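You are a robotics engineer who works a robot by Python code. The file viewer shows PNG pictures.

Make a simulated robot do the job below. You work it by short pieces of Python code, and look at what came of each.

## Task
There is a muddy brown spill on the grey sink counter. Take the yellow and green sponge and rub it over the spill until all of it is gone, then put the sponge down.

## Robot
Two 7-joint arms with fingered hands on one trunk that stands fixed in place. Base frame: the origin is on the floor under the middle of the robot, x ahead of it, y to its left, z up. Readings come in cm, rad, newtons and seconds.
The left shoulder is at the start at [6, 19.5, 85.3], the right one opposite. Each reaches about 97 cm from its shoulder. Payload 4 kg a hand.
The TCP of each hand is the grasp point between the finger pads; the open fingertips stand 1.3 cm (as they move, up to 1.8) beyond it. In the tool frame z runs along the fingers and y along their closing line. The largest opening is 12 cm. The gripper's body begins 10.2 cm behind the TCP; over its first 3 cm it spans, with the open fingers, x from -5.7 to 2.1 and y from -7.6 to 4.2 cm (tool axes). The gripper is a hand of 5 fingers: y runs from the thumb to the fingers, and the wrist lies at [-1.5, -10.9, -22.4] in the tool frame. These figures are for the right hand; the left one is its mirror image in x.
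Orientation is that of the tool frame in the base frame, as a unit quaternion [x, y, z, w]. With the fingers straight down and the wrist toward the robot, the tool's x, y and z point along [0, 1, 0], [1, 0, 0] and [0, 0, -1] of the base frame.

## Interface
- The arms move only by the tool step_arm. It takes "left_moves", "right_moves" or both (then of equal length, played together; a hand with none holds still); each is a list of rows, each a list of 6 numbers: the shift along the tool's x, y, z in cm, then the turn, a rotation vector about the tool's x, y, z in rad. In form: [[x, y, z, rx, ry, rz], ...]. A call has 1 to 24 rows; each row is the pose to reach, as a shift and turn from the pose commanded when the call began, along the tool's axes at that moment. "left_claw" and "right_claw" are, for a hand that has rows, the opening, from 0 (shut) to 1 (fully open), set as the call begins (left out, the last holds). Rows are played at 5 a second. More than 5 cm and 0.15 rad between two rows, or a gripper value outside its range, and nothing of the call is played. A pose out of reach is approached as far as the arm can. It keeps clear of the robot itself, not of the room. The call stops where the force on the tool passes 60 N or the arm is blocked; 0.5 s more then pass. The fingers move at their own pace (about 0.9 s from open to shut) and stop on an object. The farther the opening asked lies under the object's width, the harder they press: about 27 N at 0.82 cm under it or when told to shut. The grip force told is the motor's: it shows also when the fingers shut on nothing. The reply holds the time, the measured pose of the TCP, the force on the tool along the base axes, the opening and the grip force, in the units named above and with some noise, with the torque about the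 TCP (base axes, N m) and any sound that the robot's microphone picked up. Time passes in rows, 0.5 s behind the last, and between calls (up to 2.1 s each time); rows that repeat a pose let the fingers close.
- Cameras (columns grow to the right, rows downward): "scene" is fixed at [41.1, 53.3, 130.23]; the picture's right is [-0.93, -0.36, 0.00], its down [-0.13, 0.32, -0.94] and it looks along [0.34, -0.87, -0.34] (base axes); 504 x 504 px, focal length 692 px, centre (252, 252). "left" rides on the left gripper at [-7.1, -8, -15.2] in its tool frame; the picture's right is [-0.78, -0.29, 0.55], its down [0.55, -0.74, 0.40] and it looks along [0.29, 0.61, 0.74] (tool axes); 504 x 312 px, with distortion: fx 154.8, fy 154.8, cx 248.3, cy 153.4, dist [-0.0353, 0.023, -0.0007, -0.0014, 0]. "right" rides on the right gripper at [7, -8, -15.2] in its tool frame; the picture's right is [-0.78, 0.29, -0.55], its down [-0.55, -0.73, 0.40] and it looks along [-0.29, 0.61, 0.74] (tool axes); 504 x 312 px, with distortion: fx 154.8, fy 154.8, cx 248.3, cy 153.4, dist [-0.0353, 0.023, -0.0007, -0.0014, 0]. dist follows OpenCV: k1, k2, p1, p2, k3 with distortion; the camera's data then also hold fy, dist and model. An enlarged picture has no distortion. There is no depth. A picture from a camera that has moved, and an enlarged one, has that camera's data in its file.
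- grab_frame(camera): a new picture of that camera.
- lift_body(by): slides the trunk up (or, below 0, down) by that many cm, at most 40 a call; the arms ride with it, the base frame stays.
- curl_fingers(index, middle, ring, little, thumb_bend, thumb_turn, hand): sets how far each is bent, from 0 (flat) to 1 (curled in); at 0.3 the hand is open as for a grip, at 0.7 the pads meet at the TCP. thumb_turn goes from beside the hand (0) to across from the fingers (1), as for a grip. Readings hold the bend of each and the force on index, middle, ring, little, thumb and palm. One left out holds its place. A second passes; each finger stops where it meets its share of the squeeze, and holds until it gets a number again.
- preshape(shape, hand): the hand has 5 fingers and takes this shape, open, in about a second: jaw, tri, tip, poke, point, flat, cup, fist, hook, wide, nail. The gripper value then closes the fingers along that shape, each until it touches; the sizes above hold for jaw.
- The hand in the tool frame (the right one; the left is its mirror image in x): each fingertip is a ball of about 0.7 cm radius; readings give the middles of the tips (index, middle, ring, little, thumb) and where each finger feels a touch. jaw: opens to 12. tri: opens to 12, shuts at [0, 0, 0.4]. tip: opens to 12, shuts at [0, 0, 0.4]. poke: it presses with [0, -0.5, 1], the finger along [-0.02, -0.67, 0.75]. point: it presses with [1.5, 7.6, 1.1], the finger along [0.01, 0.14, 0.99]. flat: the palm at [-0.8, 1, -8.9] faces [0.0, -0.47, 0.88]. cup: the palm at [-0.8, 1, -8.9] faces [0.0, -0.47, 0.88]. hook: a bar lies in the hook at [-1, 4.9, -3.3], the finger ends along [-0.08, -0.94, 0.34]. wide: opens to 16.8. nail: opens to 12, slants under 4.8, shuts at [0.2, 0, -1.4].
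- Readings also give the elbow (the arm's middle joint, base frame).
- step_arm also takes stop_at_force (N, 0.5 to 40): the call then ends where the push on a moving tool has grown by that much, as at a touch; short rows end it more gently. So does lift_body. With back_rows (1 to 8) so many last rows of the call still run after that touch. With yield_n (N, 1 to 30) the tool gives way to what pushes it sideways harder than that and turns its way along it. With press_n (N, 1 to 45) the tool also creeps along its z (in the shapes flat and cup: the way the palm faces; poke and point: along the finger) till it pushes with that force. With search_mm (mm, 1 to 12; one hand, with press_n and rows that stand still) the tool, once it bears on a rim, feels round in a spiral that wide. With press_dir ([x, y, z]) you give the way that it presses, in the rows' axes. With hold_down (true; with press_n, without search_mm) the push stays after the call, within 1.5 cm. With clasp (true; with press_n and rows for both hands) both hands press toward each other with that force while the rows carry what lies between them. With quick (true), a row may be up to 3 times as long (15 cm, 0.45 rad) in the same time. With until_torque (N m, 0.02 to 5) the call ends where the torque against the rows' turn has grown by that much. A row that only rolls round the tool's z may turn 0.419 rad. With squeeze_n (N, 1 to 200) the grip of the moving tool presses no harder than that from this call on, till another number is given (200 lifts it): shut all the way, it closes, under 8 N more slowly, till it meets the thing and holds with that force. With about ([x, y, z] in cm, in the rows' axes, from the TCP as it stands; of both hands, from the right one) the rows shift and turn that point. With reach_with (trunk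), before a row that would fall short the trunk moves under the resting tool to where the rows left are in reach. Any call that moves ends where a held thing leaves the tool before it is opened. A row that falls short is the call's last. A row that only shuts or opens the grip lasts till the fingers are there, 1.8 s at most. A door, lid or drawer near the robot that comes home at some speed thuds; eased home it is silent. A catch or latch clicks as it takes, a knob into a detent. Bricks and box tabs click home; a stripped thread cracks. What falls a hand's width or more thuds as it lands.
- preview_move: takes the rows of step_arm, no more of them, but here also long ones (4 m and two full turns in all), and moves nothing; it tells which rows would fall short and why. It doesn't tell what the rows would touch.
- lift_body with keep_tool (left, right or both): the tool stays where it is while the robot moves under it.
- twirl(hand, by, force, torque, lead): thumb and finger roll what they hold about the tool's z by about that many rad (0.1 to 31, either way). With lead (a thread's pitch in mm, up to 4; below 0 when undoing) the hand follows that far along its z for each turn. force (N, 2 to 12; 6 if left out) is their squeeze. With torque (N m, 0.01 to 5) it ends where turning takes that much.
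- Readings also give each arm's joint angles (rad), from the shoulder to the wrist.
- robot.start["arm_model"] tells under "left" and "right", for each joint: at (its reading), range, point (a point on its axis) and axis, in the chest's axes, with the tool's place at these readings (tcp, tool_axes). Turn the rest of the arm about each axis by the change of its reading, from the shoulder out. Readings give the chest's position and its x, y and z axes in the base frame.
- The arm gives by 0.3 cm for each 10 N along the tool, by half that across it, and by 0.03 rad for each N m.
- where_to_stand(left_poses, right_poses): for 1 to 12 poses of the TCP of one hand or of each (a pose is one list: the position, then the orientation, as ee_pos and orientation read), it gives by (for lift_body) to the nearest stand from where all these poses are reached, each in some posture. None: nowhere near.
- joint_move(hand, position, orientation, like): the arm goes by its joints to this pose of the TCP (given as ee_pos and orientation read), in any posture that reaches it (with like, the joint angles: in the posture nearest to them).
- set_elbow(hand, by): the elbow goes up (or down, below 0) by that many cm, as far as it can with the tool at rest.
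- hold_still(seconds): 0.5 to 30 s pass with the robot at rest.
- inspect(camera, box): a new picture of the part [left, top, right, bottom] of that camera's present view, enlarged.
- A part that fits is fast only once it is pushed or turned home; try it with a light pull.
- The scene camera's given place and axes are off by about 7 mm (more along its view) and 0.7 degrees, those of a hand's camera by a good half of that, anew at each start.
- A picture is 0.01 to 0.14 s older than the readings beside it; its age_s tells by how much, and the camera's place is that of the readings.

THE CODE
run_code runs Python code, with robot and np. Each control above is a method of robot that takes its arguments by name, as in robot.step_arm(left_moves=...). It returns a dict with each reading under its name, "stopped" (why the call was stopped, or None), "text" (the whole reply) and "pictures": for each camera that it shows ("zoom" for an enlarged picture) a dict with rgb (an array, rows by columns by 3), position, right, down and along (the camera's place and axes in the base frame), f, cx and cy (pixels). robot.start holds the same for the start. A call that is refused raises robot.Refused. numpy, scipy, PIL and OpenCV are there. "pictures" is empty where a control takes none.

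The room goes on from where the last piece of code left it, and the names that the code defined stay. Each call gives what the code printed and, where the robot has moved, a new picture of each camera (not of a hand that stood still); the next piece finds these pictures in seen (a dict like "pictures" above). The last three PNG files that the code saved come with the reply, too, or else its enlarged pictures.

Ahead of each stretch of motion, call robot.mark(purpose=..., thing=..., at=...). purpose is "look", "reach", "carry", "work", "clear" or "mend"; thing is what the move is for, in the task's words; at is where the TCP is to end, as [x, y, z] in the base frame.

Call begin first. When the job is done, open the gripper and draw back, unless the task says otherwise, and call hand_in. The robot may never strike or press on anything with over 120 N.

Request:
begin()

```text
The code runs in /workdir/runs/start0.
t: 0.0
left_ee_pos: [52.15, 12.37, 106.91]
left_orientation: [0.708, 0.707, -0.001, -0.001]
left_force: [0.2, 0.9, -0.5]
left_moment: [-0.02, 0.01, 0.01]
left_grip_width: 11.96
left_finger_force: 0.1
left_shape: jaw
left_bend: [0.3, 0.3, 0.3, 0.3, 0.3, 0.97]
left_finger forces: [0.0, 0.0, 0.0, 0.0, 0.1, 0.0]
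left_fingertips: [[-0.55, 6.64, 0.45], [1.1, 6.79, 0.48], [2.75, 6.78, -0.02], [4.36, 6.89, -1.8], [0.04, -6.69, 0.18]]
left_joint angles: [-0.524, 0.017, 0.127, 1.656, -0.686, 1.175, 0.712]
left_elbow: [9.48, 29.27, 119.48]
right_ee_pos: [47.24, -29.25, 100.66]
right_orientation: [0.707, 0.707, -0.001, -0.001]
right_force: [-0.6, -0.4, -0.3]
right_moment: [0.02, -0.04, 0.0]
right_grip_width: 12.0
right_finger_force: 0.0
right_shape: jaw
right_bend: [0.3, 0.3, 0.3, 0.3, 0.3, 0.97]
right_finger forces: [0.0, 0.1, 0.0, 0.0, 0.1, 0.0]
right_fingertips: [[0.53, 6.71, 0.45], [-1.15, 6.68, 0.43], [-2.83, 6.82, -0.01], [-4.31, 6.92, -1.8], [-0.04, -6.65, 0.27]]
right_joint angles: [0.157, -0.276, 0.326, 1.892, -0.38, 0.93, 0.204]
right_elbow: [0.02, -29.33, 118.72]
trunk travel left (down, up): [-27.5, 31.5]
chest position: [0.1, -0.16, 85.35]
chest axes: [[1.0, 0.0004, -0.0009], [-0.0004, 1.0, 0.0003], [0.0009, -0.0003, 1.0]]
at 0 s; pictures: scene, right, left
```

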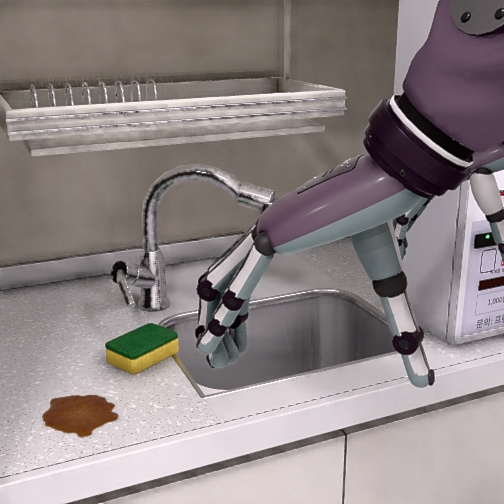

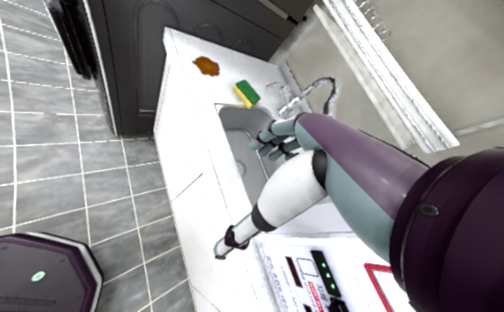

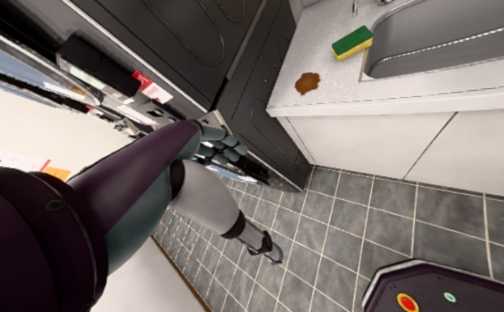

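```python
import numpy as np, cv2
from PIL import Image
print(robot.start.keys())
for k,v in robot.start['pictures'].items():
    print(k,{a:(np.round(b,4).tolist() if not isinstance(b,str) else b) for a,b in v.items() if a!='rgb'})
print(robot.start['arm_model'])
z1=robot.inspect(camera='scene',box=[20,280,220,480])
z2=robot.inspect(camera='right',box=[170,30,290,130])
z3=robot.inspect(camera='left',box=[280,10,400,110])
for z in (z1,z2,z3):
    v=z['pictures']['zoom']
    print(v['rgb'].shape,{a:(np.round(b,4).tolist() if not isinstance(b,str) else b) for a,b in v.items() if a!='rgb'})
```

```text
dict_keys(['stopped', 'text', 't', 'left_ee_pos', 'left_orientation', 'left_force', 'left_moment', 'left_grip_width', 'left_finger_force', 'left_shape', 'left_bend', 'left_finger forces', 'left_fingertips', 'left_joint angles', 'left_elbow', 'right_ee_pos', 'right_orientation', 'right_force', 'right_moment', 'right_grip_width', 'right_finger_force', 'right_shape', 'right_bend', 'right_finger forces', 'right_fingertips', 'right_joint angles', 'right_elbow', 'trunk travel left (down, up)', 'chest position', 'chest axes', 'pictures', 'arm_model'])
scene {'position': [41.1, 53.3, 130.23], 'right': [-0.9314, -0.3641, 0.0], 'down': [-0.1254, 0.3209, -0.9388], 'along': [0.3418, -0.8743, -0.3446], 'f': 692.4, 'cx': 252.0, 'cy': 252.0, 'age_s': 0.116}
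right {'position': [39.31, -22.3, 115.77], 'right': [0.2919, -0.7847, 0.5468], 'down': [-0.7346, -0.5501, -0.3973], 'along': [0.6125, -0.2856, -0.737], 'f': 154.8, 'cx': 248.3, 'cy': 153.4, 'fy': 154.8, 'dist': [-0.0353, 0.023, -0.0007, -0.0014, 0.0], 'model': 'radial', 'age_s': 0.103}
left {'position': [44.3, 5.07, 122.1], 'right': [-0.2903, -0.786, -0.5459], 'down': [-0.7367, 0.5477, -0.3967], 'along': [0.6108, 0.2869, -0.738], 'f': 154.8, 'cx': 248.3, 'cy': 153.4, 'fy': 154.8, 'dist': [-0.0353, 0.023, -0.0007, -0.0014, 0.0], 'model': 'radial', 'age_s': 0.086}
{'left': {'at': [-0.52447, 0.01693, 0.12793, 1.65597, -0.68679, 1.17408, 0.71192], 'range': [[-2.25147, 2.25147], [-1.46608, 2.05949], [-2.56563, 2.56563], [0.03491, 2.56563], [-2.86234, 2.86234], [-2.00713, 2.00713], [-3.00197, 3.00197]], 'point': [[5.94, 13.78, -15.58], [5.92, 19.49, 0.03], [6.07, 23.03, 9.99], [9.4, 29.13, 33.95], [18.65, 23.38, 38.82], [41.04, 13.81, 44.07], [45.26, 13.81, 38.49]], 'axis': [[-0.0008, 0.3432, 0.9393], [0.501, 0.8131, -0.2966], [-0.0137, -0.3352, -0.9421], [0.6072, 0.7457, -0.2742], [-0.7904, 0.6022, -0.1124], [0.5211, 0.7574, 0.3935], [-0.6025, -0.0001, 0.7981]], 'slides': [False, False, False, False, False, False, False], 'tcp': [51.92, 12.31, 21.71], 'tool_axes': [[-0.0004, 1.0, -0.0002], [1.0, 0.0004, 0.0008], [0.0008, -0.0002, -1.0]]}, 'right': {'at': [0.1576, -0.27506, 0.32707, 1.89246, -0.38083, 0.93061, 0.20438], 'range': [[-2.25147, 2.25147], [-1.46608, 2.05949], [-2.56563, 2.56563], [0.03491, 2.56563], [-2.86234, 2.86234], [-2.00713, 2.00713], [-3.00197, 3.00197]], 'point': [[5.94, -13.75, -15.57], [5.92, -19.44, 0.04], [3.08, -22.5, 9.75], [0.02, -29.36, 33.54], [11.36, -28.46, 37.14], [36.14, -30.89, 37.85], [40.36, -30.89, 32.26]], 'axis': [[0.0008, 0.3426, -0.9395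], [0.1566, 0.9278, 0.3385], [-0.2691, -0.2897, 0.9185], [-0.1569, 0.9541, 0.255], [0.9866, 0.1632, -0.0036], [-0.1624, 0.9791, -0.1226], [0.6026, 0.0, -0.7981]], 'slides': [False, False, False, False, False, False, False], 'tcp': [47.02, -29.39, 15.49], 'tool_axes': [[-0.0004, 1.0, -0.0003], [1.0, 0.0004, 0.0009], [0.0009, -0.0003, -1.0]]}}
(504, 504, 3) {'position': [41.1, 53.3, 130.23], 'right': [-0.9314, -0.3641, 0.0], 'down': [-0.1254, 0.3209, -0.9388], 'along': [0.3418, -0.8743, -0.3446], 'f': 1744.8, 'cx': 584.6, 'cy': -70.6, 'age_s': 0.116}
(313, 504, 3) {'position': [39.31, -22.3, 115.77], 'right': [0.2919, -0.7847, 0.5468], 'down': [-0.7346, -0.5501, -0.3973], 'along': [0.6125, -0.2856, -0.737], 'f': 476.6, 'cx': 308.2, 'cy': 384.7, 'age_s': 0.103}
(313, 504, 3) {'position': [44.3, 5.07, 122.1], 'right': [-0.2903, -0.786, -0.5459], 'down': [-0.7367, 0.5477, -0.3967], 'along': [0.6108, 0.2869, -0.738], 'f': 476.6, 'cx': -34.4, 'cy': 446.7, 'age_s': 0.086}
at 0 s; pictures: 002_zoom.png, 003_zoom.png, 004_zoom.png
```

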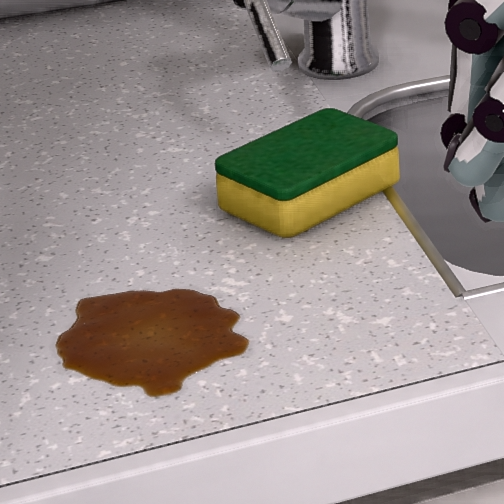

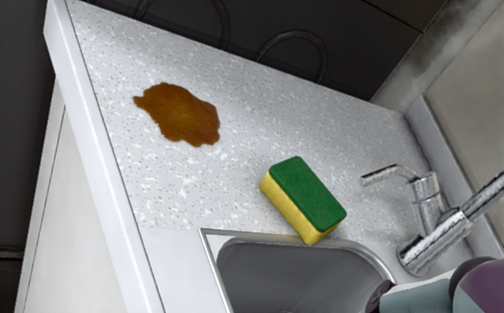

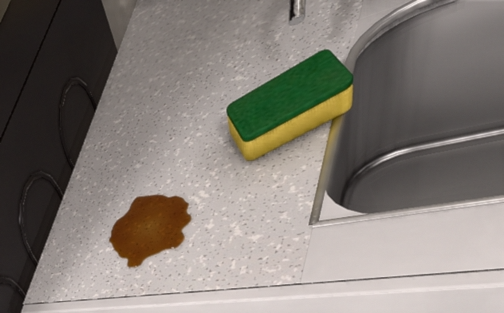

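```python
def ray(cam,u,v):
    if 'dist' in cam and cam.get('dist') is not None:
        K=np.array([[cam['f'],0,cam['cx']],[0,cam.get('fy',cam['f']),cam['cy']],[0,0,1.]])
        p=cv2.undistortPoints(np.array([[[u,v]]],float),K,np.array(cam['dist'],float))[0,0]
        x,y=p
    else:
        x=(u-cam['cx'])/cam['f']; y=(v-cam['cy'])/cam['f']
    d=np.array(cam['along'])+x*np.array(cam['right'])+y*np.array(cam['down'])
    return np.array(cam['position'],float),d/np.linalg.norm(d)
def tri(obs):
    A=np.zeros((3,3));b=np.zeros(3);rs=[]
    for cam,u,v in obs:
        o,d=ray(cam,u,v);M=np.eye(3)-np.outer(d,d);A+=M;b+=M@o;rs.append((o,M))
    p=np.linalg.solve(A,b)
    return p,[float(np.linalg.norm(M@(p-o))) for o,M in rs]
def onz(cam,u,v,z):
    o,d=ray(cam,u,v);return o+d*(z-o[2])/d[2]
def proj(cam,P):
    P=np.atleast_2d(P)-np.array(cam['position'])
    X=np.c_[P@np.array(cam['right']),P@np.array(cam['down']),P@np.array(cam['along'])]
    K=np.array([[cam['f'],0,cam['cx']],[0,cam.get('fy',cam['f']),cam['cy']],[0,0,1.]])
    d=np.array(cam['dist'],float) if cam.get('dist') is not None else np.zeros(5)
    return cv2.projectPoints(X,np.zeros(3),np.zeros(3),K,d)[0][:,0]
Z1,Z2,Z3=[z['pictures']['zoom'] for z in (z1,z2,z3)]
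def masks(rgb):
    h=cv2.cvtColor(rgb.astype(np.uint8),cv2.COLOR_RGB2HSV)
    brown=(h[...,0]>5)&(h[...,0]<20)&(h[...,1]>130)&(h[...,2]>50)
    green=(h[...,0]>45)&(h[...,0]<85)&(h[...,1]>110)
    yellow=(h[...,0]>=20)&(h[...,0]<35)&(h[...,1]>110)
    return brown,green,yellow
def big(m):
    n,l,s,c=cv2.connectedComponentsWithStats(m.astype(np.uint8))
    i=1+np.argmax(s[1:,4]);return l==i,c[i]
for j,name in ((0,'brown'),(1,'green')):
    obs=[]
    for Z in (Z1,Z2,Z3):
        m,c=big(masks(Z['rgb'])[j]);obs.append((Z,*c));print(name,c,m.sum())
    print(name,tri(obs))
    for a,b in ((0,1),(0,2),(1,2)): print('  ',a,b,tri([obs[a],obs[b]]))
print('sink corner',tri([(Z1,462,297),(Z2,200,229),(Z3,310,226)]))
za=robot.inspect(camera='scene',box=[95,300,195,400])
zb=robot.inspect(camera='right',box=[220,68,276,118])
zc=robot.inspect(camera='left',box=[322,15,386,70])
```

```text
brown [149.09095525 338.48843113] 13787
brown [180.17486339 114.16454159] 3294
brown [149.52403718 227.43665339] 3765
brown (array([89.71139108, -9.56066398, 80.45932349]), [0.42742498780466526, 0.3620025458584362, 0.10045119106618439])
   0 1 (array([89.67398173, -9.5997093 , 80.43713451]), [0.3923722567221724, 0.39237225672215775])
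   0 2 (array([89.52606534, -9.44965174, 80.39856658]), [0.25004797634754555, 0.2500479763475395])
   1 2 (array([89.98162689, -9.5821063 , 80.51650875]), [0.15266106536763516, 0.1526610653676488])
green [305.76149488 153.32828503] 9178
green [307.69077213 192.91374765] 2655
green [289.02168074  94.55660015] 5212
green (array([ 89.73288141, -25.79336441,  83.25375543]), [0.5140702686517684, 0.36328489826792715, 0.15524018058832004])
   0 1 (array([ 89.68931849, -25.75381292,  83.19874607]), [0.43817497294072055, 0.4381749729407211])
   0 2 (array([ 89.81372219, -25.96075522,  82.94128836]), [0.32806687951260266, 0.3280668795125818])
   1 2 (array([ 89.72316918, -25.79506754,  83.57230067]), [0.10168511011778977, 0.10168511011782277])
sink corner (array([ 76.63709148, -18.6209892 ,  80.52856486]), [0.5272540644084279, 0.44153321583233096, 0.3192374655407512])
at 0 s; pictures: 005_zoom.png, 006_zoom.png, 007_zoom.png
```

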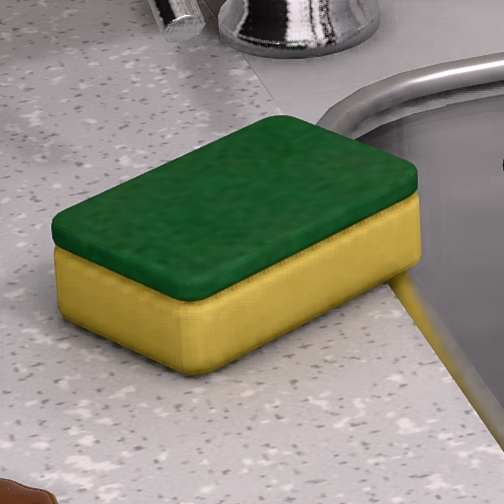

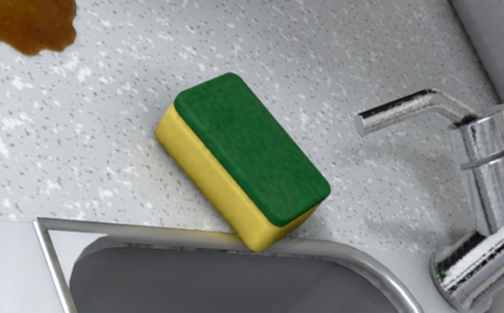

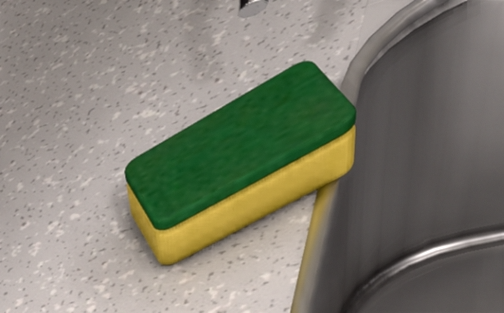

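```python
ZA,ZB,ZC=[z['pictures']['zoom'] for z in (za,zb,zc)]
def ortho(cam,z,x0,x1,y0,y1,s=10,grid=5):
    # image: up = +x, left = +y
    xs=np.arange(x1,x0,-1/s); ys=np.arange(y1,y0,-1/s)
    X,Y=np.meshgrid(xs,ys,indexing='ij')
    P=np.c_[X.ravel(),Y.ravel(),np.full(X.size,z)]
    uv=proj(cam,P).reshape(X.shape+(2,)).astype(np.float32)
    im=cv2.remap(cam['rgb'].astype(np.uint8),uv[...,0],uv[...,1],cv2.INTER_LINEAR)
    im=im.copy()
    if grid:
        for x in np.arange(np.ceil(x0/grid)*grid,x1,grid):
            r=int((x1-x)*s); im[r,::4]=(0,0,255); cv2.putText(im,str(int(x)),(0,r),0,0.35,(255,0,0),1)
        for y in np.arange(np.ceil(y0/grid)*grid,y1,grid):
            c=int((y1-y)*s); im[::4,min(c,im.shape[1]-1)]=(0,0,255); cv2.putText(im,str(int(y)),(c,10),0,0.35,(255,0,0),1)
    return im
S0=robot.start['pictures']
zs=robot.inspect(camera='scene',box=[0,160,340,500])['pictures']['zoom']
zr=robot.inspect(camera='right',box=[140,10,350,160])['pictures']['zoom']
zl=robot.inspect(camera='left',box=[255,0,435,125])['pictures']['zoom']
ims=[ortho(c,80.4,60,120,-50,15,8) for c in (zs,zr,zl)]
Image.fromarray(np.hstack(ims)).save('o1.png')
ims=[ortho(c,83.4,78,102,-38,-14,20,2) for c in (ZA,ZB,ZC)]
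Image.fromarray(np.hstack(ims)).save('o2.png')
print('tap lever tip',tri([(ZA,183,28),(ZB,360,124),(ZC,250,8)]))
print('bottom corner near',tri([(ZA,192,376),(ZB,155,134),(ZC,165,265)]))
print('top corners')
print(tri([(ZA,192,288),(ZB,176,98),(ZC,161,220)]))
print(tri([(ZA,53,217),(ZB,233,72),(ZC,126,167)]))
print(tri([(ZA,278,115),(ZB,330,189),(ZC,310,62)]))
print(tri([(ZA,416,168),(ZB,281,220),(ZC,355,112)]))
```

```text
Traceback (most recent call last):
  File "code3", line 21, in <module>
    ims=[ortho(c,80.4,60,120,-50,15,8) for c in (zs,zr,zl)]
         ~~~~~^^^^^^^^^^^^^^^^^^^^^^^^
  File "code3", line 13, in ortho
    r=int((x1-x)*s); im[r,::4]=(0,0,255); cv2.putText(im,str(int(x)),(0,r),0,0.35,(255,0,0),1)
                     ~~^^^^^^^
IndexError: index 480 is out of bounds for axis 0 with size 480
at 0 s; pictures: 008_zoom.png, 009_zoom.png, 010_zoom.png
```

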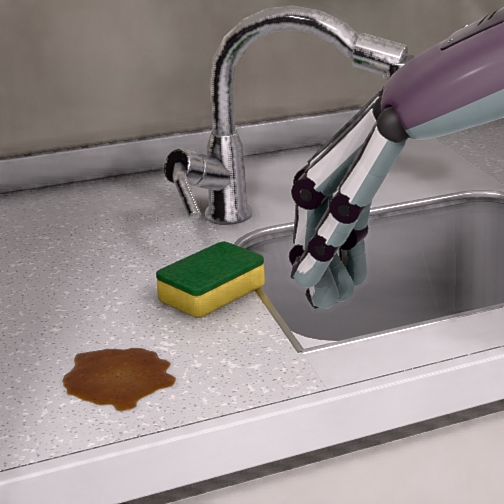

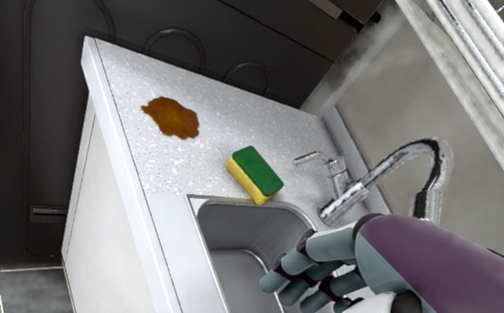

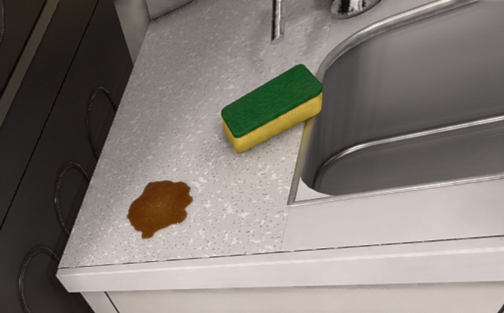

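```python
def ortho(cam,z,x0,x1,y0,y1,s=10,grid=5):
    xs=np.arange(x1,x0,-1/s); ys=np.arange(y1,y0,-1/s)
    X,Y=np.meshgrid(xs,ys,indexing='ij')
    P=np.c_[X.ravel(),Y.ravel(),np.full(X.size,z)]
    uv=proj(cam,P).reshape(X.shape+(2,)).astype(np.float32)
    im=cv2.remap(cam['rgb'].astype(np.uint8),uv[...,0],uv[...,1],cv2.INTER_LINEAR).copy()
    if grid:
        for x in np.arange(np.ceil(x0/grid)*grid,x1,grid):
            r=min(int((x1-x)*s),im.shape[0]-1); im[r,::4]=(0,0,255); cv2.putText(im,str(int(x)),(0,r),0,0.35,(255,0,0),1)
        for y in np.arange(np.ceil(y0/grid)*grid,y1,grid):
            c=min(int((y1-y)*s),im.shape[1]-1); im[::4,c]=(0,0,255); cv2.putText(im,str(int(y)),(c,10),0,0.35,(255,0,0),1)
    return im
ims=[ortho(c,80.4,60,120,-50,15,8) for c in (zs,zr,zl)]
Image.fromarray(np.hstack(ims)).save('o1.png')
ims=[ortho(c,83.6,78,102,-38,-14,20,2) for c in (ZA,ZB,ZC)]
Image.fromarray(np.hstack(ims)).save('o2.png')
print('tap lever tip',tri([(ZA,183,28),(ZB,360,124),(ZC,250,8)]))
print('bottom corner near',tri([(ZA,192,376),(ZB,155,134),(ZC,165,265)]))
print('top corners')
print(tri([(ZA,192,288),(ZB,176,98),(ZC,161,220)]))
print(tri([(ZA,53,217),(ZB,233,72),(ZC,126,167)]))
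print(tri([(ZA,278,115),(ZB,330,189),(ZC,310,62)]))
print(tri([(ZA,416,168),(ZB,281,220),(ZC,355,112)]))
```

```text
tap lever tip (array([ 93.91643471, -29.9834848 ,  86.50863981]), [0.6446039112976468, 0.4589277498916498, 0.38895789167412276])
bottom corner near (array([ 88.54037739, -20.75020625,  80.48760077]), [0.542371890406161, 0.45554215818234023, 0.2729921999165921])
top corners
(array([ 88.2851318 , -20.66155212,  83.45824083]), [0.5973866581430192, 0.3913715773552026, 0.297185268580676])
(array([ 93.77275633, -22.32000354,  83.70390668]), [0.49969722799387883, 0.45325655429155776, 0.28758252878423163])
(array([ 91.19756522, -30.93046001,  83.54428934]), [0.5017503636436335, 0.4364092416538859, 0.15847305104462556])
(array([ 85.6345933 , -29.12859484,  83.59701942]), [0.5359038503345441, 0.320527546822617, 0.29997052334586544])
at 0 s; pictures: o1.png, o2.png
```

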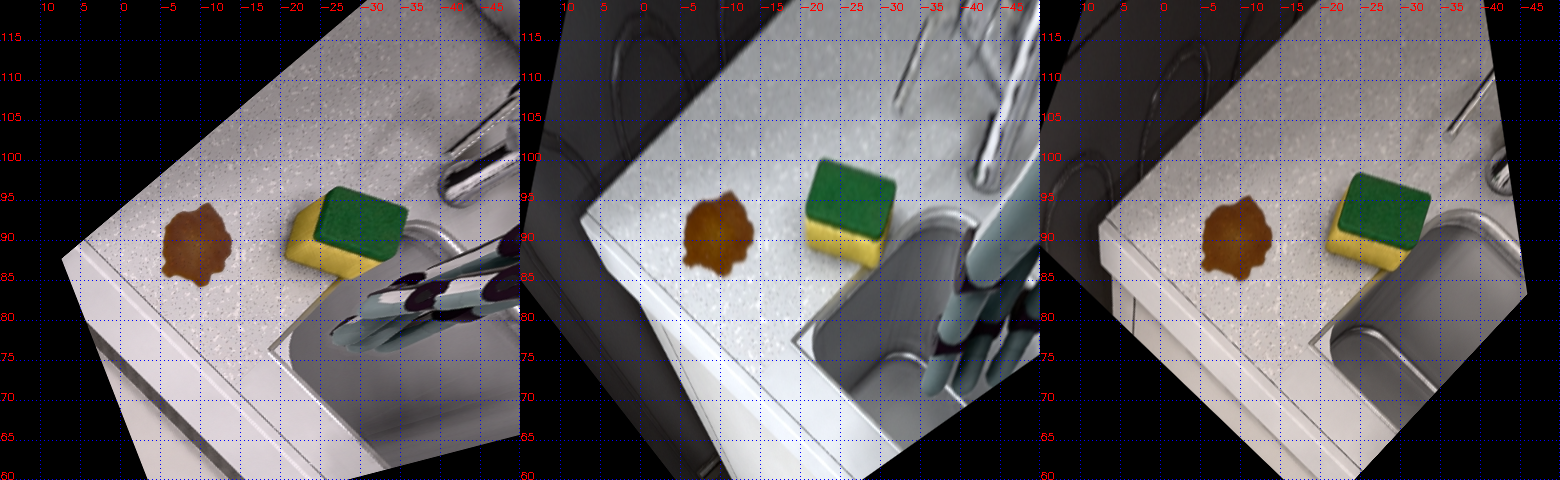

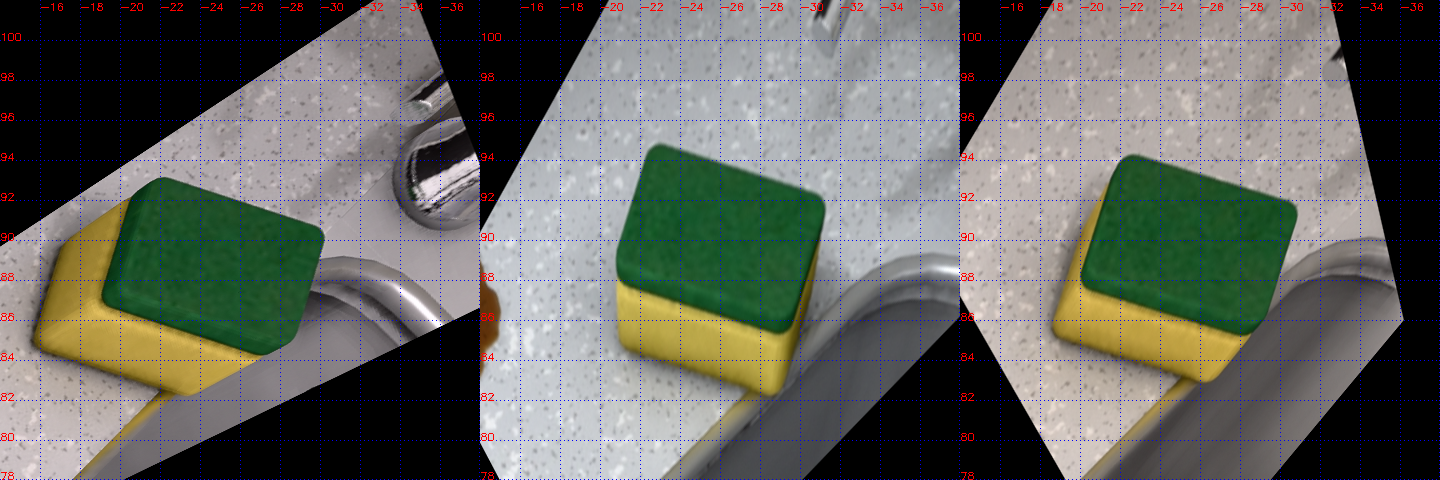

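```python
from scipy.spatial.transform import Rotation as Ro
from scipy.optimize import least_squares
AM=robot.start['arm_model']['right']
def fk(q,pts=False):
    R=np.eye(3);t=np.zeros(3);P=[]
    for i in range(7):
        a=np.array(AM['axis'][i]);a=a/np.linalg.norm(a);p=np.array(AM['point'][i])
        P.append(R@p+t)
        Ri=Ro.from_rotvec(a*(q[i]-AM['at'][i])).as_matrix()
        t=R@(p-Ri@p)+t;R=R@Ri
    return (R@np.array(AM['tcp'])+t,R@np.array(AM['tool_axes']).T,np.array(P))
for e in (0.035,0.1,0.2,0.3,0.4,0.5,0.6,0.8):
    q=np.array(AM['at']);q[3]=e;_,_,P=fk(q);print(e,np.linalg.norm(P[5]-P[1]))
def Rtool(yaw,pitch,roll=0):
    R0=np.array([[0,1,0],[1,0,0],[0,0,-1.]]).T
    return Ro.from_euler('z',yaw,degrees=True).as_matrix()@Ro.from_euler('y',-pitch,degrees=True).as_matrix()@Ro.from_euler('x',roll,degrees=True).as_matrix()@R0
def pose(p,R): return list(map(float,p))+Ro.from_matrix(R).as_quat().tolist()
print(Rtool(-17,15))
for th in (5,10,13,16,20):
    for name,p,yaw in (('sponge',[89.75,-25.0,82.6],-17),('spill far',[93.2,-9.6,82.6],0)):
        R=Rtool(yaw,th);w=np.array(p)+R@np.array([-1.5,-10.9,-22.4])
        r=robot.where_to_stand(right_poses=[pose(p,R)])
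        print(th,name,np.round(w,1),round(np.hypot(w[0]-6,w[1]+19.6),1),r['text'])
t1=robot.inspect(camera='scene',box=[90,150,290,350])['pictures']['zoom']
t2=robot.inspect(camera='right',box=[250,55,360,140])['pictures']['zoom']
t3=robot.inspect(camera='scene',box=[180,170,460,450])['pictures']['zoom']
```

```text
0.035 71.06155588784364
0.1 71.30604760165991
0.2 71.53613047198527
0.3 71.5886890707159
0.4 71.46358920956126
0.5 71.16115029685878
0.6 70.68214472419368
0.8 69.19977841292356
[[ 0.2923717   0.92371946  0.24750988]
 [ 0.95630476 -0.28240938 -0.07567137]
 [ 0.          0.25881905 -0.96592583]]
5 sponge [ 77.1 -22.7 104. ] 71.1 by: None
5 spill far [ 80.4 -11.1 104. ] 74.9 by: None
10 sponge [ 75.3 -22.2 102.8] 69.4 by: None
10 spill far [ 78.6 -11.1 102.8] 73.1 by: None
13 sponge [ 74.3 -21.9 102. ] 68.4 by: 20.0
13 spill far [ 77.5 -11.1 102. ] 72.0 by: None
16 sponge [ 73.4 -21.6 101.1] 67.4 by: 10.0
16 spill far [ 76.5 -11.1 101.1] 71.1 by: None
20 sponge [ 72.2 -21.2  99.9] 66.2 by: 10.0
20 spill far [ 75.3 -11.1  99.9] 69.8 by: None
at 0 s; pictures: scene, 021_zoom.png, 022_zoom.png, 023_zoom.png
```

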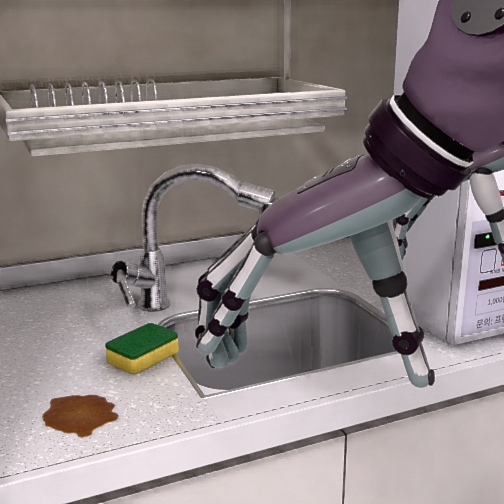

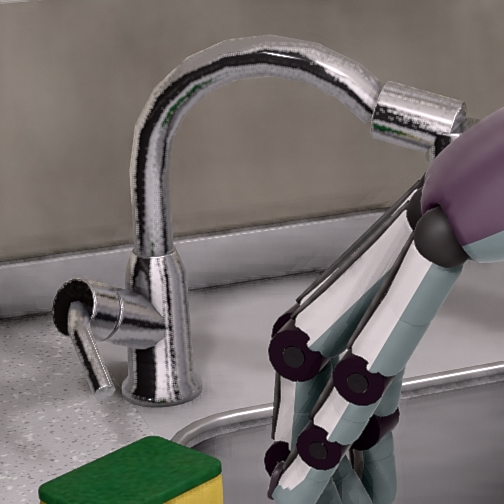

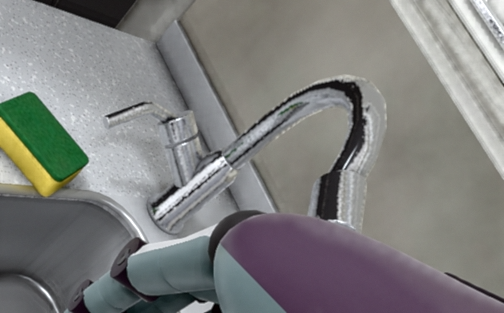

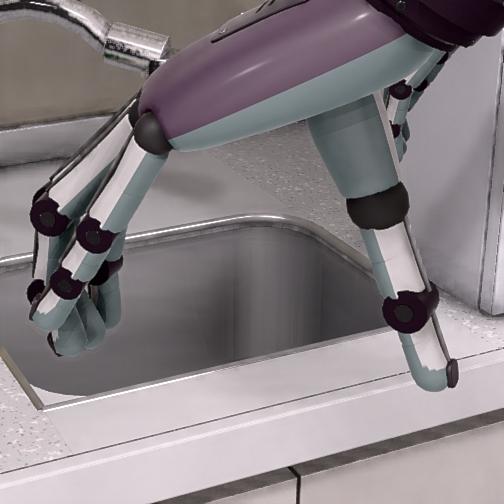

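```python
print('tap base',tri([(t1,162,392),(t2,165,214)]))
print('tap collar',tri([(t1,153,253),(t2,226,166)]))
print('hub end',tri([(t1,72,307),(t2,179,116)]))
print('lever tip',tri([(t1,104,388),(t2,108,121)]))
print('lever bend',tri([(t1,78,322),(t2,150,108)]))
print('spout head start',tri([(t1,383,108),(t2,340,175)]))
print('arc top',tri([(t1,262,55),(t2,355,92)]))
def reach_ok(p,R):
    return robot.where_to_stand(right_poses=[pose(p,R)]).get('by')
for yaw,y in ((-17,-25.0),(0,-9.6),(8,-9.6),(-17,-9.6)):
  for th in (10,15,20,25):
    R=Rtool(yaw,th);lo,hi=84,99
    for _ in range(6):
        m=(lo+hi)/2
        if reach_ok([m,y,82.6],R) is None: hi=m
        else: lo=m
    w=np.array([lo,y,82.6])+R@np.array([-1.5,-10.9,-22.4])
    print(yaw,y,th,'max x',round(lo,2),'wrist',np.round(w,1),round(np.hypot(w[0]-6,w[1]+19.6),1),reach_ok([lo,y,82.6],R))
```

```text
tap base (array([ 97.3336677 , -43.09513568,  80.56810763]), [0.7505684899802946, 0.7505684899802739])
tap collar (array([ 97.4367878 , -43.4052735 ,  90.15432193]), [0.22220747387699655, 0.22220747387701706])
hub end (array([ 99.62344886, -36.32555675,  89.09711775]), [0.7436440461662404, 0.7436440461662253])
lever tip (array([ 93.76924339, -30.20113223,  86.66167954]), [0.4968588508399817, 0.49685885083996856])
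lever bend (array([ 97.04349271, -33.03779538,  89.23816031]), [0.31189262317365973, 0.3118926231736378])
spout head start (array([ 80.66241361, -43.45331187, 102.27313361]), [0.5719300395554101, 0.5719300395554171])
arc top (array([ 88.14587038, -42.09619842, 104.98614639]), [0.2955542325179295, 0.2955542325179421])
-17 -25.0 10 max x 88.69 wrist [ 74.3 -22.2 102.8] 68.3 20.0
-17 -25.0 15 max x 90.33 wrist [ 74.3 -21.7 101.4] 68.3 10.0
-17 -25.0 20 max x 91.97 wrist [ 74.4 -21.2  99.9] 68.4 10.0
-17 -25.0 25 max x 93.38 wrist [ 74.4 -20.8  98.3] 68.4 10.0
0 -9.6 10 max x 88.45 wrist [ 73.8 -11.1 102.8] 68.4 20.0
0 -9.6 15 max x 90.09 wrist [ 73.8 -11.1 101.4] 68.3 10.0
0 -9.6 20 max x 91.73 wrist [ 73.8 -11.1  99.9] 68.4 10.0
0 -9.6 25 max x 93.14 wrist [ 73.8 -11.1  98.3] 68.3 10.0
8 -9.6 10 max x 88.45 wrist [ 74.2 -13.1 102.8] 68.5 20.0
8 -9.6 15 max x 90.09 wrist [ 74.1 -13.4 101.4] 68.4 20.0
8 -9.6 20 max x 91.5 wrist [ 74.  -13.6  99.9] 68.2 10.0
8 -9.6 25 max x 93.14 wrist [ 74.2 -13.8  98.3] 68.4 10.0
-17 -9.6 10 max x 87.75 wrist [ 73.3  -6.8 102.8] 68.5 20.0
-17 -9.6 15 max x 89.16 wrist [ 73.1  -6.3 101.4] 68.4 20.0
-17 -9.6 20 max x 90.56 wrist [73.  -5.8 99.9] 68.4 10.0
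-17 -9.6 25 max x 91.97 wrist [73.  -5.4 98.3] 68.5 10.0
at 0 s; pictures: scene
```

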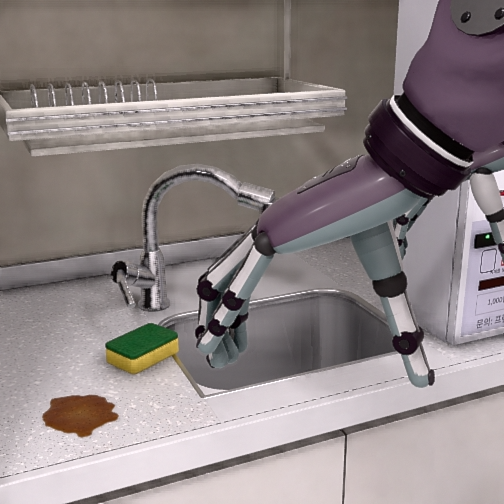

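```python
st=robot.start
Pc=np.array(st['right_ee_pos']);Rc=Ro.from_quat(st['right_orientation']).as_matrix()
def row(p,R,P0=None,R0=None):
    P0=Pc if P0 is None else P0;R0=Rc if R0 is None else R0
    return np.r_[R0.T@(np.array(p,float)-P0),Ro.from_matrix(R0.T@R).as_rotvec()].tolist()
# test at the shoulder's present height (trunk not lifted): target lowered by 16
R=Rtool(0,15)
rows=[row([x,-9.6,82.6-16],R) for x in (86,88,89,90,91,92,93,94,95,96)]
r=robot.preview_move(right_moves=rows);print(r['text'])
for x in (90,91,92,93,94):
    r=robot.preview_move(right_moves=[row([x,-9.6,82.6-16],R)]);print(x,r['text'])
```

```text
right hand would fall short: row 9, 10 (row 9: the arm is stretched; short by 0.9 cm and 0.0 rad; no clear posture reaches the last pose from here; with reach_with the robot looks for a place from which the rows are in reach)
right fingertips at the last pose, as now bent (base frame): [[102.6, -9.1, 68.1], [102.6, -10.8, 68.1], [102.5, -12.5, 68.6], [102.2, -14.0, 70.3], [89.6, -9.7, 64.8]]
90 every row is in reach
right fingertips at the last pose, as now bent (base frame): [[96.6, -9.1, 68.0], [96.6, -10.8, 68.0], [96.5, -12.5, 68.5], [96.2, -14.0, 70.3], [83.6, -9.8, 64.8]]
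91 every row is in reach
right fingertips at the last pose, as now bent (base frame): [[97.6, -9.1, 68.0], [97.6, -10.8, 68.0], [97.5, -12.5, 68.5], [97.2, -14.0, 70.3], [84.6, -9.8, 64.8]]
92 every row is in reach
right fingertips at the last pose, as now bent (base frame): [[98.6, -9.1, 68.1], [98.6, -10.8, 68.1], [98.5, -12.5, 68.6], [98.2, -14.0, 70.3], [85.6, -9.8, 64.8]]
93 every row is in reach
right fingertips at the last pose, as now bent (base frame): [[99.6, -9.1, 68.1], [99.6, -10.8, 68.1], [99.5, -12.5, 68.6], [99.2, -14.0, 70.3], [86.6, -9.8, 64.8]]
94 every row is in reach
right fingertips at the last pose, as now bent (base frame): [[100.6, -9.1, 68.1], [100.6, -10.8, 68.1], [100.5, -12.5, 68.6], [100.2, -14.0, 70.3], [87.6, -9.8, 64.8]]
at 0 s; pictures: scene
```

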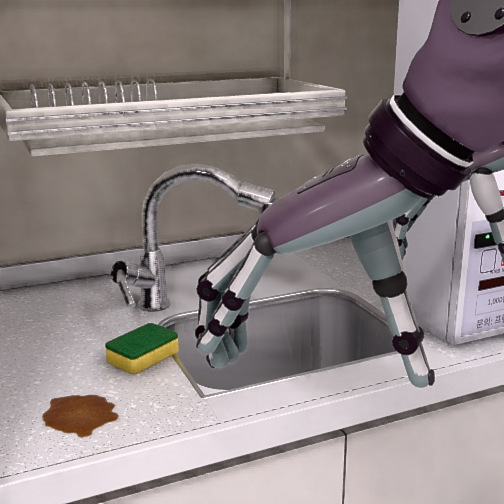

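```python
k1=robot.inspect(camera='scene',box=[0,0,360,200])['pictures']['zoom']
k2=robot.inspect(camera='right',box=[290,0,504,180])['pictures']['zoom']
# counter direction
e=np.array([-1,-1,0])/np.sqrt(2); n=np.array([1,-1,0])/np.sqrt(2)
# rack's front upper rail: plane through two rays in each camera -> line
def plane(cam,a,b):
    o,d1=ray(cam,*a);_,d2=ray(cam,*b);m=np.cross(d1,d2);m/=np.linalg.norm(m);return m,m@o
m1,c1=plane(S0['scene'],(8,112),(345,91));m2,c2=plane(S0['right'],(350,0),(459,138))
d=np.cross(m1,m2);d/=np.linalg.norm(d);print('rail dir',d)
p=np.linalg.solve(np.array([m1,m2,d]),np.array([c1,c2,d@np.array([80,-22,105])]));print('nearest rail point to wrist',p)
```

```text
rail dir [-0.7383029  -0.67439828  0.0097867 ]
nearest rail point to wrist [ 89.81358325 -32.57718299 116.46075316]
at 0 s; pictures: 145_zoom.png, 146_zoom.png
```

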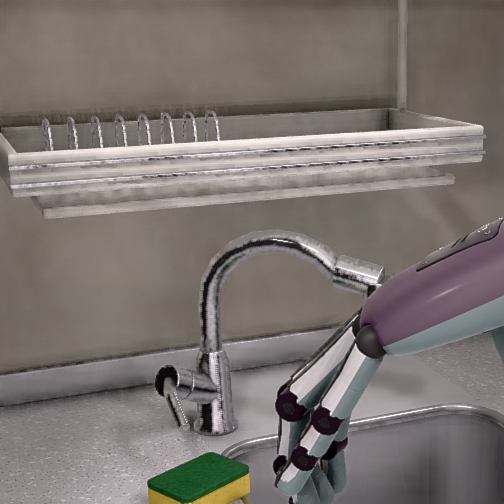

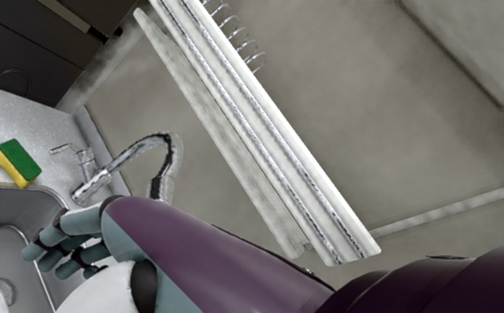

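```python
print('top right',tri([(k1,484,126),(k2,381,250)]))
print('bottom right',tri([(k1,486,161),(k2,328,266)]))
print('tray right',tri([(k1,453,181),(k2,288,256)]))
print('tray left',tri([(k1,44,214),(k2,135,12)]))
for nm,a,b,c,dd in (('top',(15,154),(484,126),(200,0),(381,250)),('bottom',(15,197),(486,161),(150,0),(328,266)),('tray',(44,218),(453,185),(135,14),(287,256))):
    m1,c1=plane(k1,a,b);m2,c2=plane(k2,c,dd)
    d=np.cross(m1,m2);d/=np.linalg.norm(d)
    p=np.linalg.solve(np.array([m1,m2,d]),np.array([c1,c2,d@np.array([76,-22,105])]));print(nm,d.round(3),p.round(1))
```

```text
top right (array([ 68.55052994, -58.79250486, 116.39297452]), [0.191228507395563, 0.19122850739558434])
bottom right (array([ 68.03308161, -58.32356493, 112.45877409]), [0.1762371063872006, 0.17623710638719986])
tray right (array([ 72.26133466, -59.49405429, 109.60681426]), [0.12241474421240996, 0.12241474421242816])
tray left (array([106.44098018, -26.7958453 , 109.71672528]), [0.40529034824468213, 0.4052903482447309])
top [-0.665 -0.747 -0.007] [ 88.4 -33.1 116.8]
bottom [-0.662 -0.75  -0.009] [ 87.3 -32.1 113.1]
tray [-0.641 -0.767 -0.021] [ 86.3 -30.8 111.2]
at 0 s; pictures: none, as the robot has not moved
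```

```python
def state(r):
    return np.array(r['right_ee_pos'],float),Ro.from_quat(r['right_orientation']).as_matrix()
def tips(r):
    P,R=state(r);return P+np.array(r['right_fingertips'])@R.T
def short(r):
    print('t',r['t'],'stopped',r['stopped'])
    for k in ('right_ee_pos','right_orientation','right_force','right_moment','right_grip_width','right_finger_force','right_bend','right_finger forces','right_fingertips','right_joint angles','chest position'):
        print(' ',k,r.get(k))
    print('  tips base',tips(r).round(2).tolist())
def bez(ctrl,s):
    c=[np.array(p,float) for p in ctrl]
    while len(c)>1: c=[a+(b-a)*s for a,b in zip(c[:-1],c[1:])]
    return c[0]
def path(P0,R0,ctrl,R1,n,rot_end=0.9):
    ss=np.linspace(0,1,400);pts=np.array([bez([P0]+list(ctrl),s) for s in ss])
    L=np.r_[0,np.cumsum(np.linalg.norm(np.diff(pts,axis=0),axis=1))]
    rv=Ro.from_matrix(R0.T@R1).as_rotvec();rows=[]
    for i in range(1,n+1):
        t=i/n;a=0.35*t+0.65*(3*t*t-2*t**3)
        p=np.array([np.interp(a*L[-1],L,pts[:,k]) for k in range(3)])
        rows.append(np.r_[R0.T@(p-P0),rv*min(1,a/rot_end)].tolist())
    return rows
C=np.array([89.75,-25.75,83.6]);YAW=-17.2;PITCH=10
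Rg=Rtool(YAW,PITCH)
PRE=np.array([86.6,-23.0,88.8])
robot.mark(purpose='reach',thing='yellow and green sponge',at=[87.7,-24.1,82.5])
r=robot.curl_fingers(hand='right',index=0.25,middle=0.25,ring=1.0,little=1.0,thumb_bend=0.6)
print(r['text'])
r=robot.lift_body(by=17,keep_tool='right')
short(r)
Pc,Rc=state(r)
rows=path(Pc,Rc,[[66,-25,100],[84,-22.6,96],PRE],Rg,15)
pv=robot.preview_move(right_moves=rows);print(pv['text'])
if r['stopped'] is None and 'every row is in reach' in pv['text']:
    r=robot.step_arm(right_moves=rows);Pc,Rc=PRE.copy(),Rg.copy()
    print(r['text']);short(r)
```

```text
t: 2.4
left_ee_pos: [52.11, 12.39, 106.94]
left_orientation: [0.708, 0.707, -0.001, -0.001]
left_force: [-0.3, 0.7, 0.0]
left_mean force: [0.17, 0.09, -0.12]
left_moment: [0.02, 0.04, 0.01]
left_grip_width: 11.96
left_finger_force: 0.1
left_shape: jaw
left_bend: [0.3, 0.3, 0.3, 0.3, 0.3, 0.97]
left_finger forces: [0.1, 0.0, 0.0, 0.0, 0.0, 0.1]
left_fingertips: [[-0.55, 6.64, 0.45], [1.1, 6.79, 0.48], [2.75, 6.78, -0.02], [4.36, 6.89, -1.8], [0.04, -6.69, 0.18]]
left_joint angles: [-0.524, 0.016, 0.127, 1.655, -0.686, 1.176, 0.71]
left_elbow: [9.48, 29.27, 119.48]
right_ee_pos: [47.25, -29.42, 100.56]
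right_orientation: [0.707, 0.707, -0.001, -0.001]
right_force: [-0.1, 0.3, 0.1]
right_mean force: [-0.19, -0.02, -0.12]
right_moment: [-0.02, 0.02, -0.01]
right_grip_width: 8.52
right_finger_force: 0.1
right_shape: fingers
right_bend: [0.25, 0.25, 0.84, 0.78, 0.58, 0.97]
right_finger forces: [0.1, 0.0, 0.0, 0.0, 0.0, 0.0]
right_fingertips: [[0.7, 7.68, 0.15], [-1.14, 7.78, 0.49], [-2.32, -1.92, -3.58], [-3.81, -1.73, -2.21], [0.6, -2.38, 0.42]]
right_joint angles: [0.157, -0.276, 0.328, 1.892, -0.38, 0.934, 0.204]
right_elbow: [0.02, -29.33, 118.72]
trunk travel left (down, up): [-27.5, 31.5]
chest position: [0.11, -0.16, 85.35]
chest axes: [[1.0, 0.0, -0.0009], [0.0, 1.0, 0.0003], [0.0009, -0.0003, 1.0]]
t 5.7 stopped None
  right_ee_pos [47.21, -29.43, 100.56]
  right_orientation [0.707, 0.707, -0.001, -0.001]
  right_force [0.3, 0.2, 0.6]
  right_moment [0.0, -0.01, -0.03]
  right_grip_width 8.53
  right_finger_force 0.1
  right_bend [0.25, 0.25, 1.0, 0.95, 0.53, 0.97]
  right_finger forces [0.1, 0.1, 0.0, 0.1, 0.0, 0.0]
  right_fingertips [[0.7, 7.68, 0.15], [-1.14, 7.78, 0.49], [-2.39, -1.31, -7.5], [-3.42, -2.12, -6.87], [0.6, -2.38, 0.42]]
  right_joint angles [0.307, -0.229, 0.321, 2.33, -0.569, 0.428, 0.361]
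  chest position [0.21, 0.06, 102.18]
  tips base [[54.89, -28.73, 100.39], [54.99, -30.57, 100.05], [45.92, -31.82, 108.06], [45.11, -32.85, 107.44], [44.83, -28.83, 100.15]]
every row is in reach
right fingertips at the last pose, as now bent (base frame): [[94.0, -24.6, 90.2], [93.6, -26.3, 89.9], [83.3, -24.5, 96.2], [82.4, -25.3, 95.5], [84.5, -21.7, 88.2]]
t: 9.4
left_ee_pos: [52.02, 12.38, 123.88]
left_orientation: [0.708, 0.707, -0.001, -0.001]
left_force: [-0.8, -0.1, -0.8]
left_moment: [0.0, -0.01, 0.01]
left_grip_width: 11.96
left_finger_force: 0.1
left_shape: jaw
left_bend: [0.3, 0.3, 0.3, 0.3, 0.3, 0.97]
left_finger forces: [0.1, 0.0, 0.1, 0.0, 0.1, 0.0]
left_fingertips: [[-0.55, 6.64, 0.45], [1.1, 6.79, 0.48], [2.75, 6.78, -0.02], [4.36, 6.89, -1.8], [0.04, -6.69, 0.18]]
left_joint angles: [-0.503, 0.012, 0.152, 1.658, -0.688, 1.176, 0.714]
left_elbow: [9.43, 29.27, 136.02]
right_ee_pos: [86.46, -23.06, 88.97]
right_orientation: [0.803, 0.59, 0.051, 0.07]
right_force: [0.5, -0.8, 0.1]
right_moment: [-0.01, 0.01, -0.04]
right_grip_width: 8.53
right_finger_force: 0.1
right_shape: fingers
right_bend: [0.25, 0.25, 1.0, 1.0, 0.54, 0.97]
right_finger forces: [0.0, 0.1, 0.0, 0.0, 0.1, 0.0]
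right_fingertips: [[0.7, 7.68, 0.15], [-1.14, 7.78, 0.49], [-2.39, -1.31, -7.5], [-3.7, -1.29, -7.87], [0.6, -2.38, 0.42]]
right_joint angles: [0.133, 0.963, 0.318, 1.208, -1.59, 0.649, 1.316]
right_elbow: [36.85, -27.9, 117.35]
right joints allow a turn about the tool's z of: [0.873, -1.047]
trunk travel left (down, up): [-44.5, 14.5]
chest position: [0.11, 0.04, 102.26]
chest axes: [[1.0, 0.0, -0.0022], [0.0, 1.0, 0.0001], [0.0022, -0.0001, 1.0]]
t 9.4 stopped None
  right_ee_pos [86.46, -23.06, 88.97]
  right_orientation [0.803, 0.59, 0.051, 0.07]
  right_force [0.5, -0.8, 0.1]
  right_moment [-0.01, 0.01, -0.04]
  right_grip_width 8.53
  right_finger_force 0.1
  right_bend [0.25, 0.25, 1.0, 1.0, 0.54, 0.97]
  right_finger forces [0.0, 0.1, 0.0, 0.0, 0.1, 0.0]
  right_fingertips [[0.7, 7.68, 0.15], [-1.14, 7.78, 0.49], [-2.39, -1.31, -7.5], [-3.7, -1.29, -7.87], [0.6, -2.38, 0.42]]
  right_joint angles [0.133, 0.963, 0.318, 1.208, -1.59, 0.649, 1.316]
  chest position [0.11, 0.04, 102.26]
  tips base [[93.91, -24.66, 90.15], [93.51, -26.46, 89.83], [83.28, -24.56, 96.13], [82.85, -25.8, 96.5], [84.47, -21.81, 88.15]]
at 9 s; pictures: scene, right, left
```

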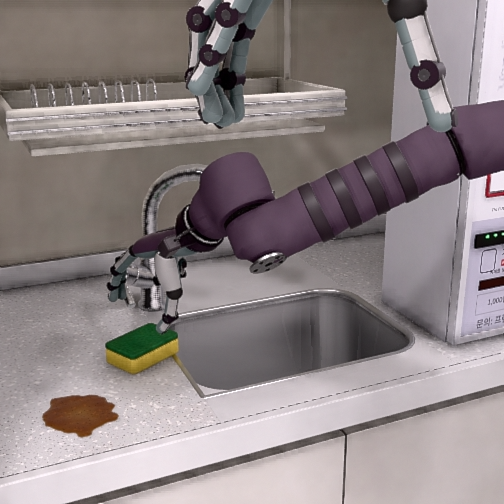

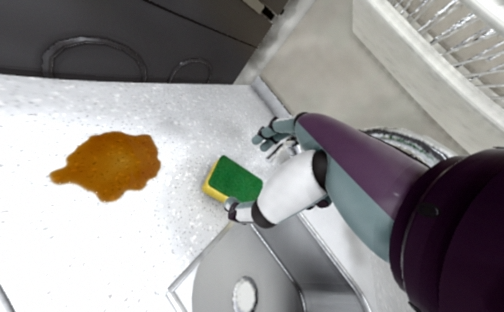

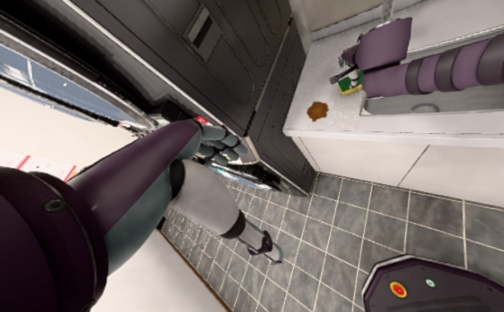

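```python
r_pre=r
A1=robot.inspect(camera='scene',box=[85,230,235,380])['pictures']['zoom']
A2=robot.inspect(camera='right',box=[180,110,320,240])['pictures']['zoom']
A3=robot.inspect(camera='left',box=[295,55,385,125])['pictures']['zoom']
T=tips(r_pre)
CORN=np.array([[88.285,-20.66,83.55],[93.77,-22.32,83.55],[91.2,-30.93,83.55],[85.63,-29.13,83.55]])
def overlay(cam,pts,name,sc=2):
    im=cv2.resize(cam['rgb'].astype(np.uint8),None,fx=sc,fy=sc,interpolation=cv2.INTER_CUBIC)
    for p in pts:
        u,v=(proj(cam,p)[0]+0.5)*sc-0.5
        if abs(u)<5000 and abs(v)<5000: cv2.circle(im,(int(round(u)),int(round(v))),3,(255,0,0),-1)
    Image.fromarray(im).save(name)
pts=list(T[[0,1,4]])+list(CORN)+[[93.9,-30,86.5]]
for c,nm in ((A1,'a1.png'),(A2,'a2.png'),(A3,'a3.png')): overlay(c,pts,nm)
```

```text
at 9 s; pictures: a1.png, a2.png, a3.png
```

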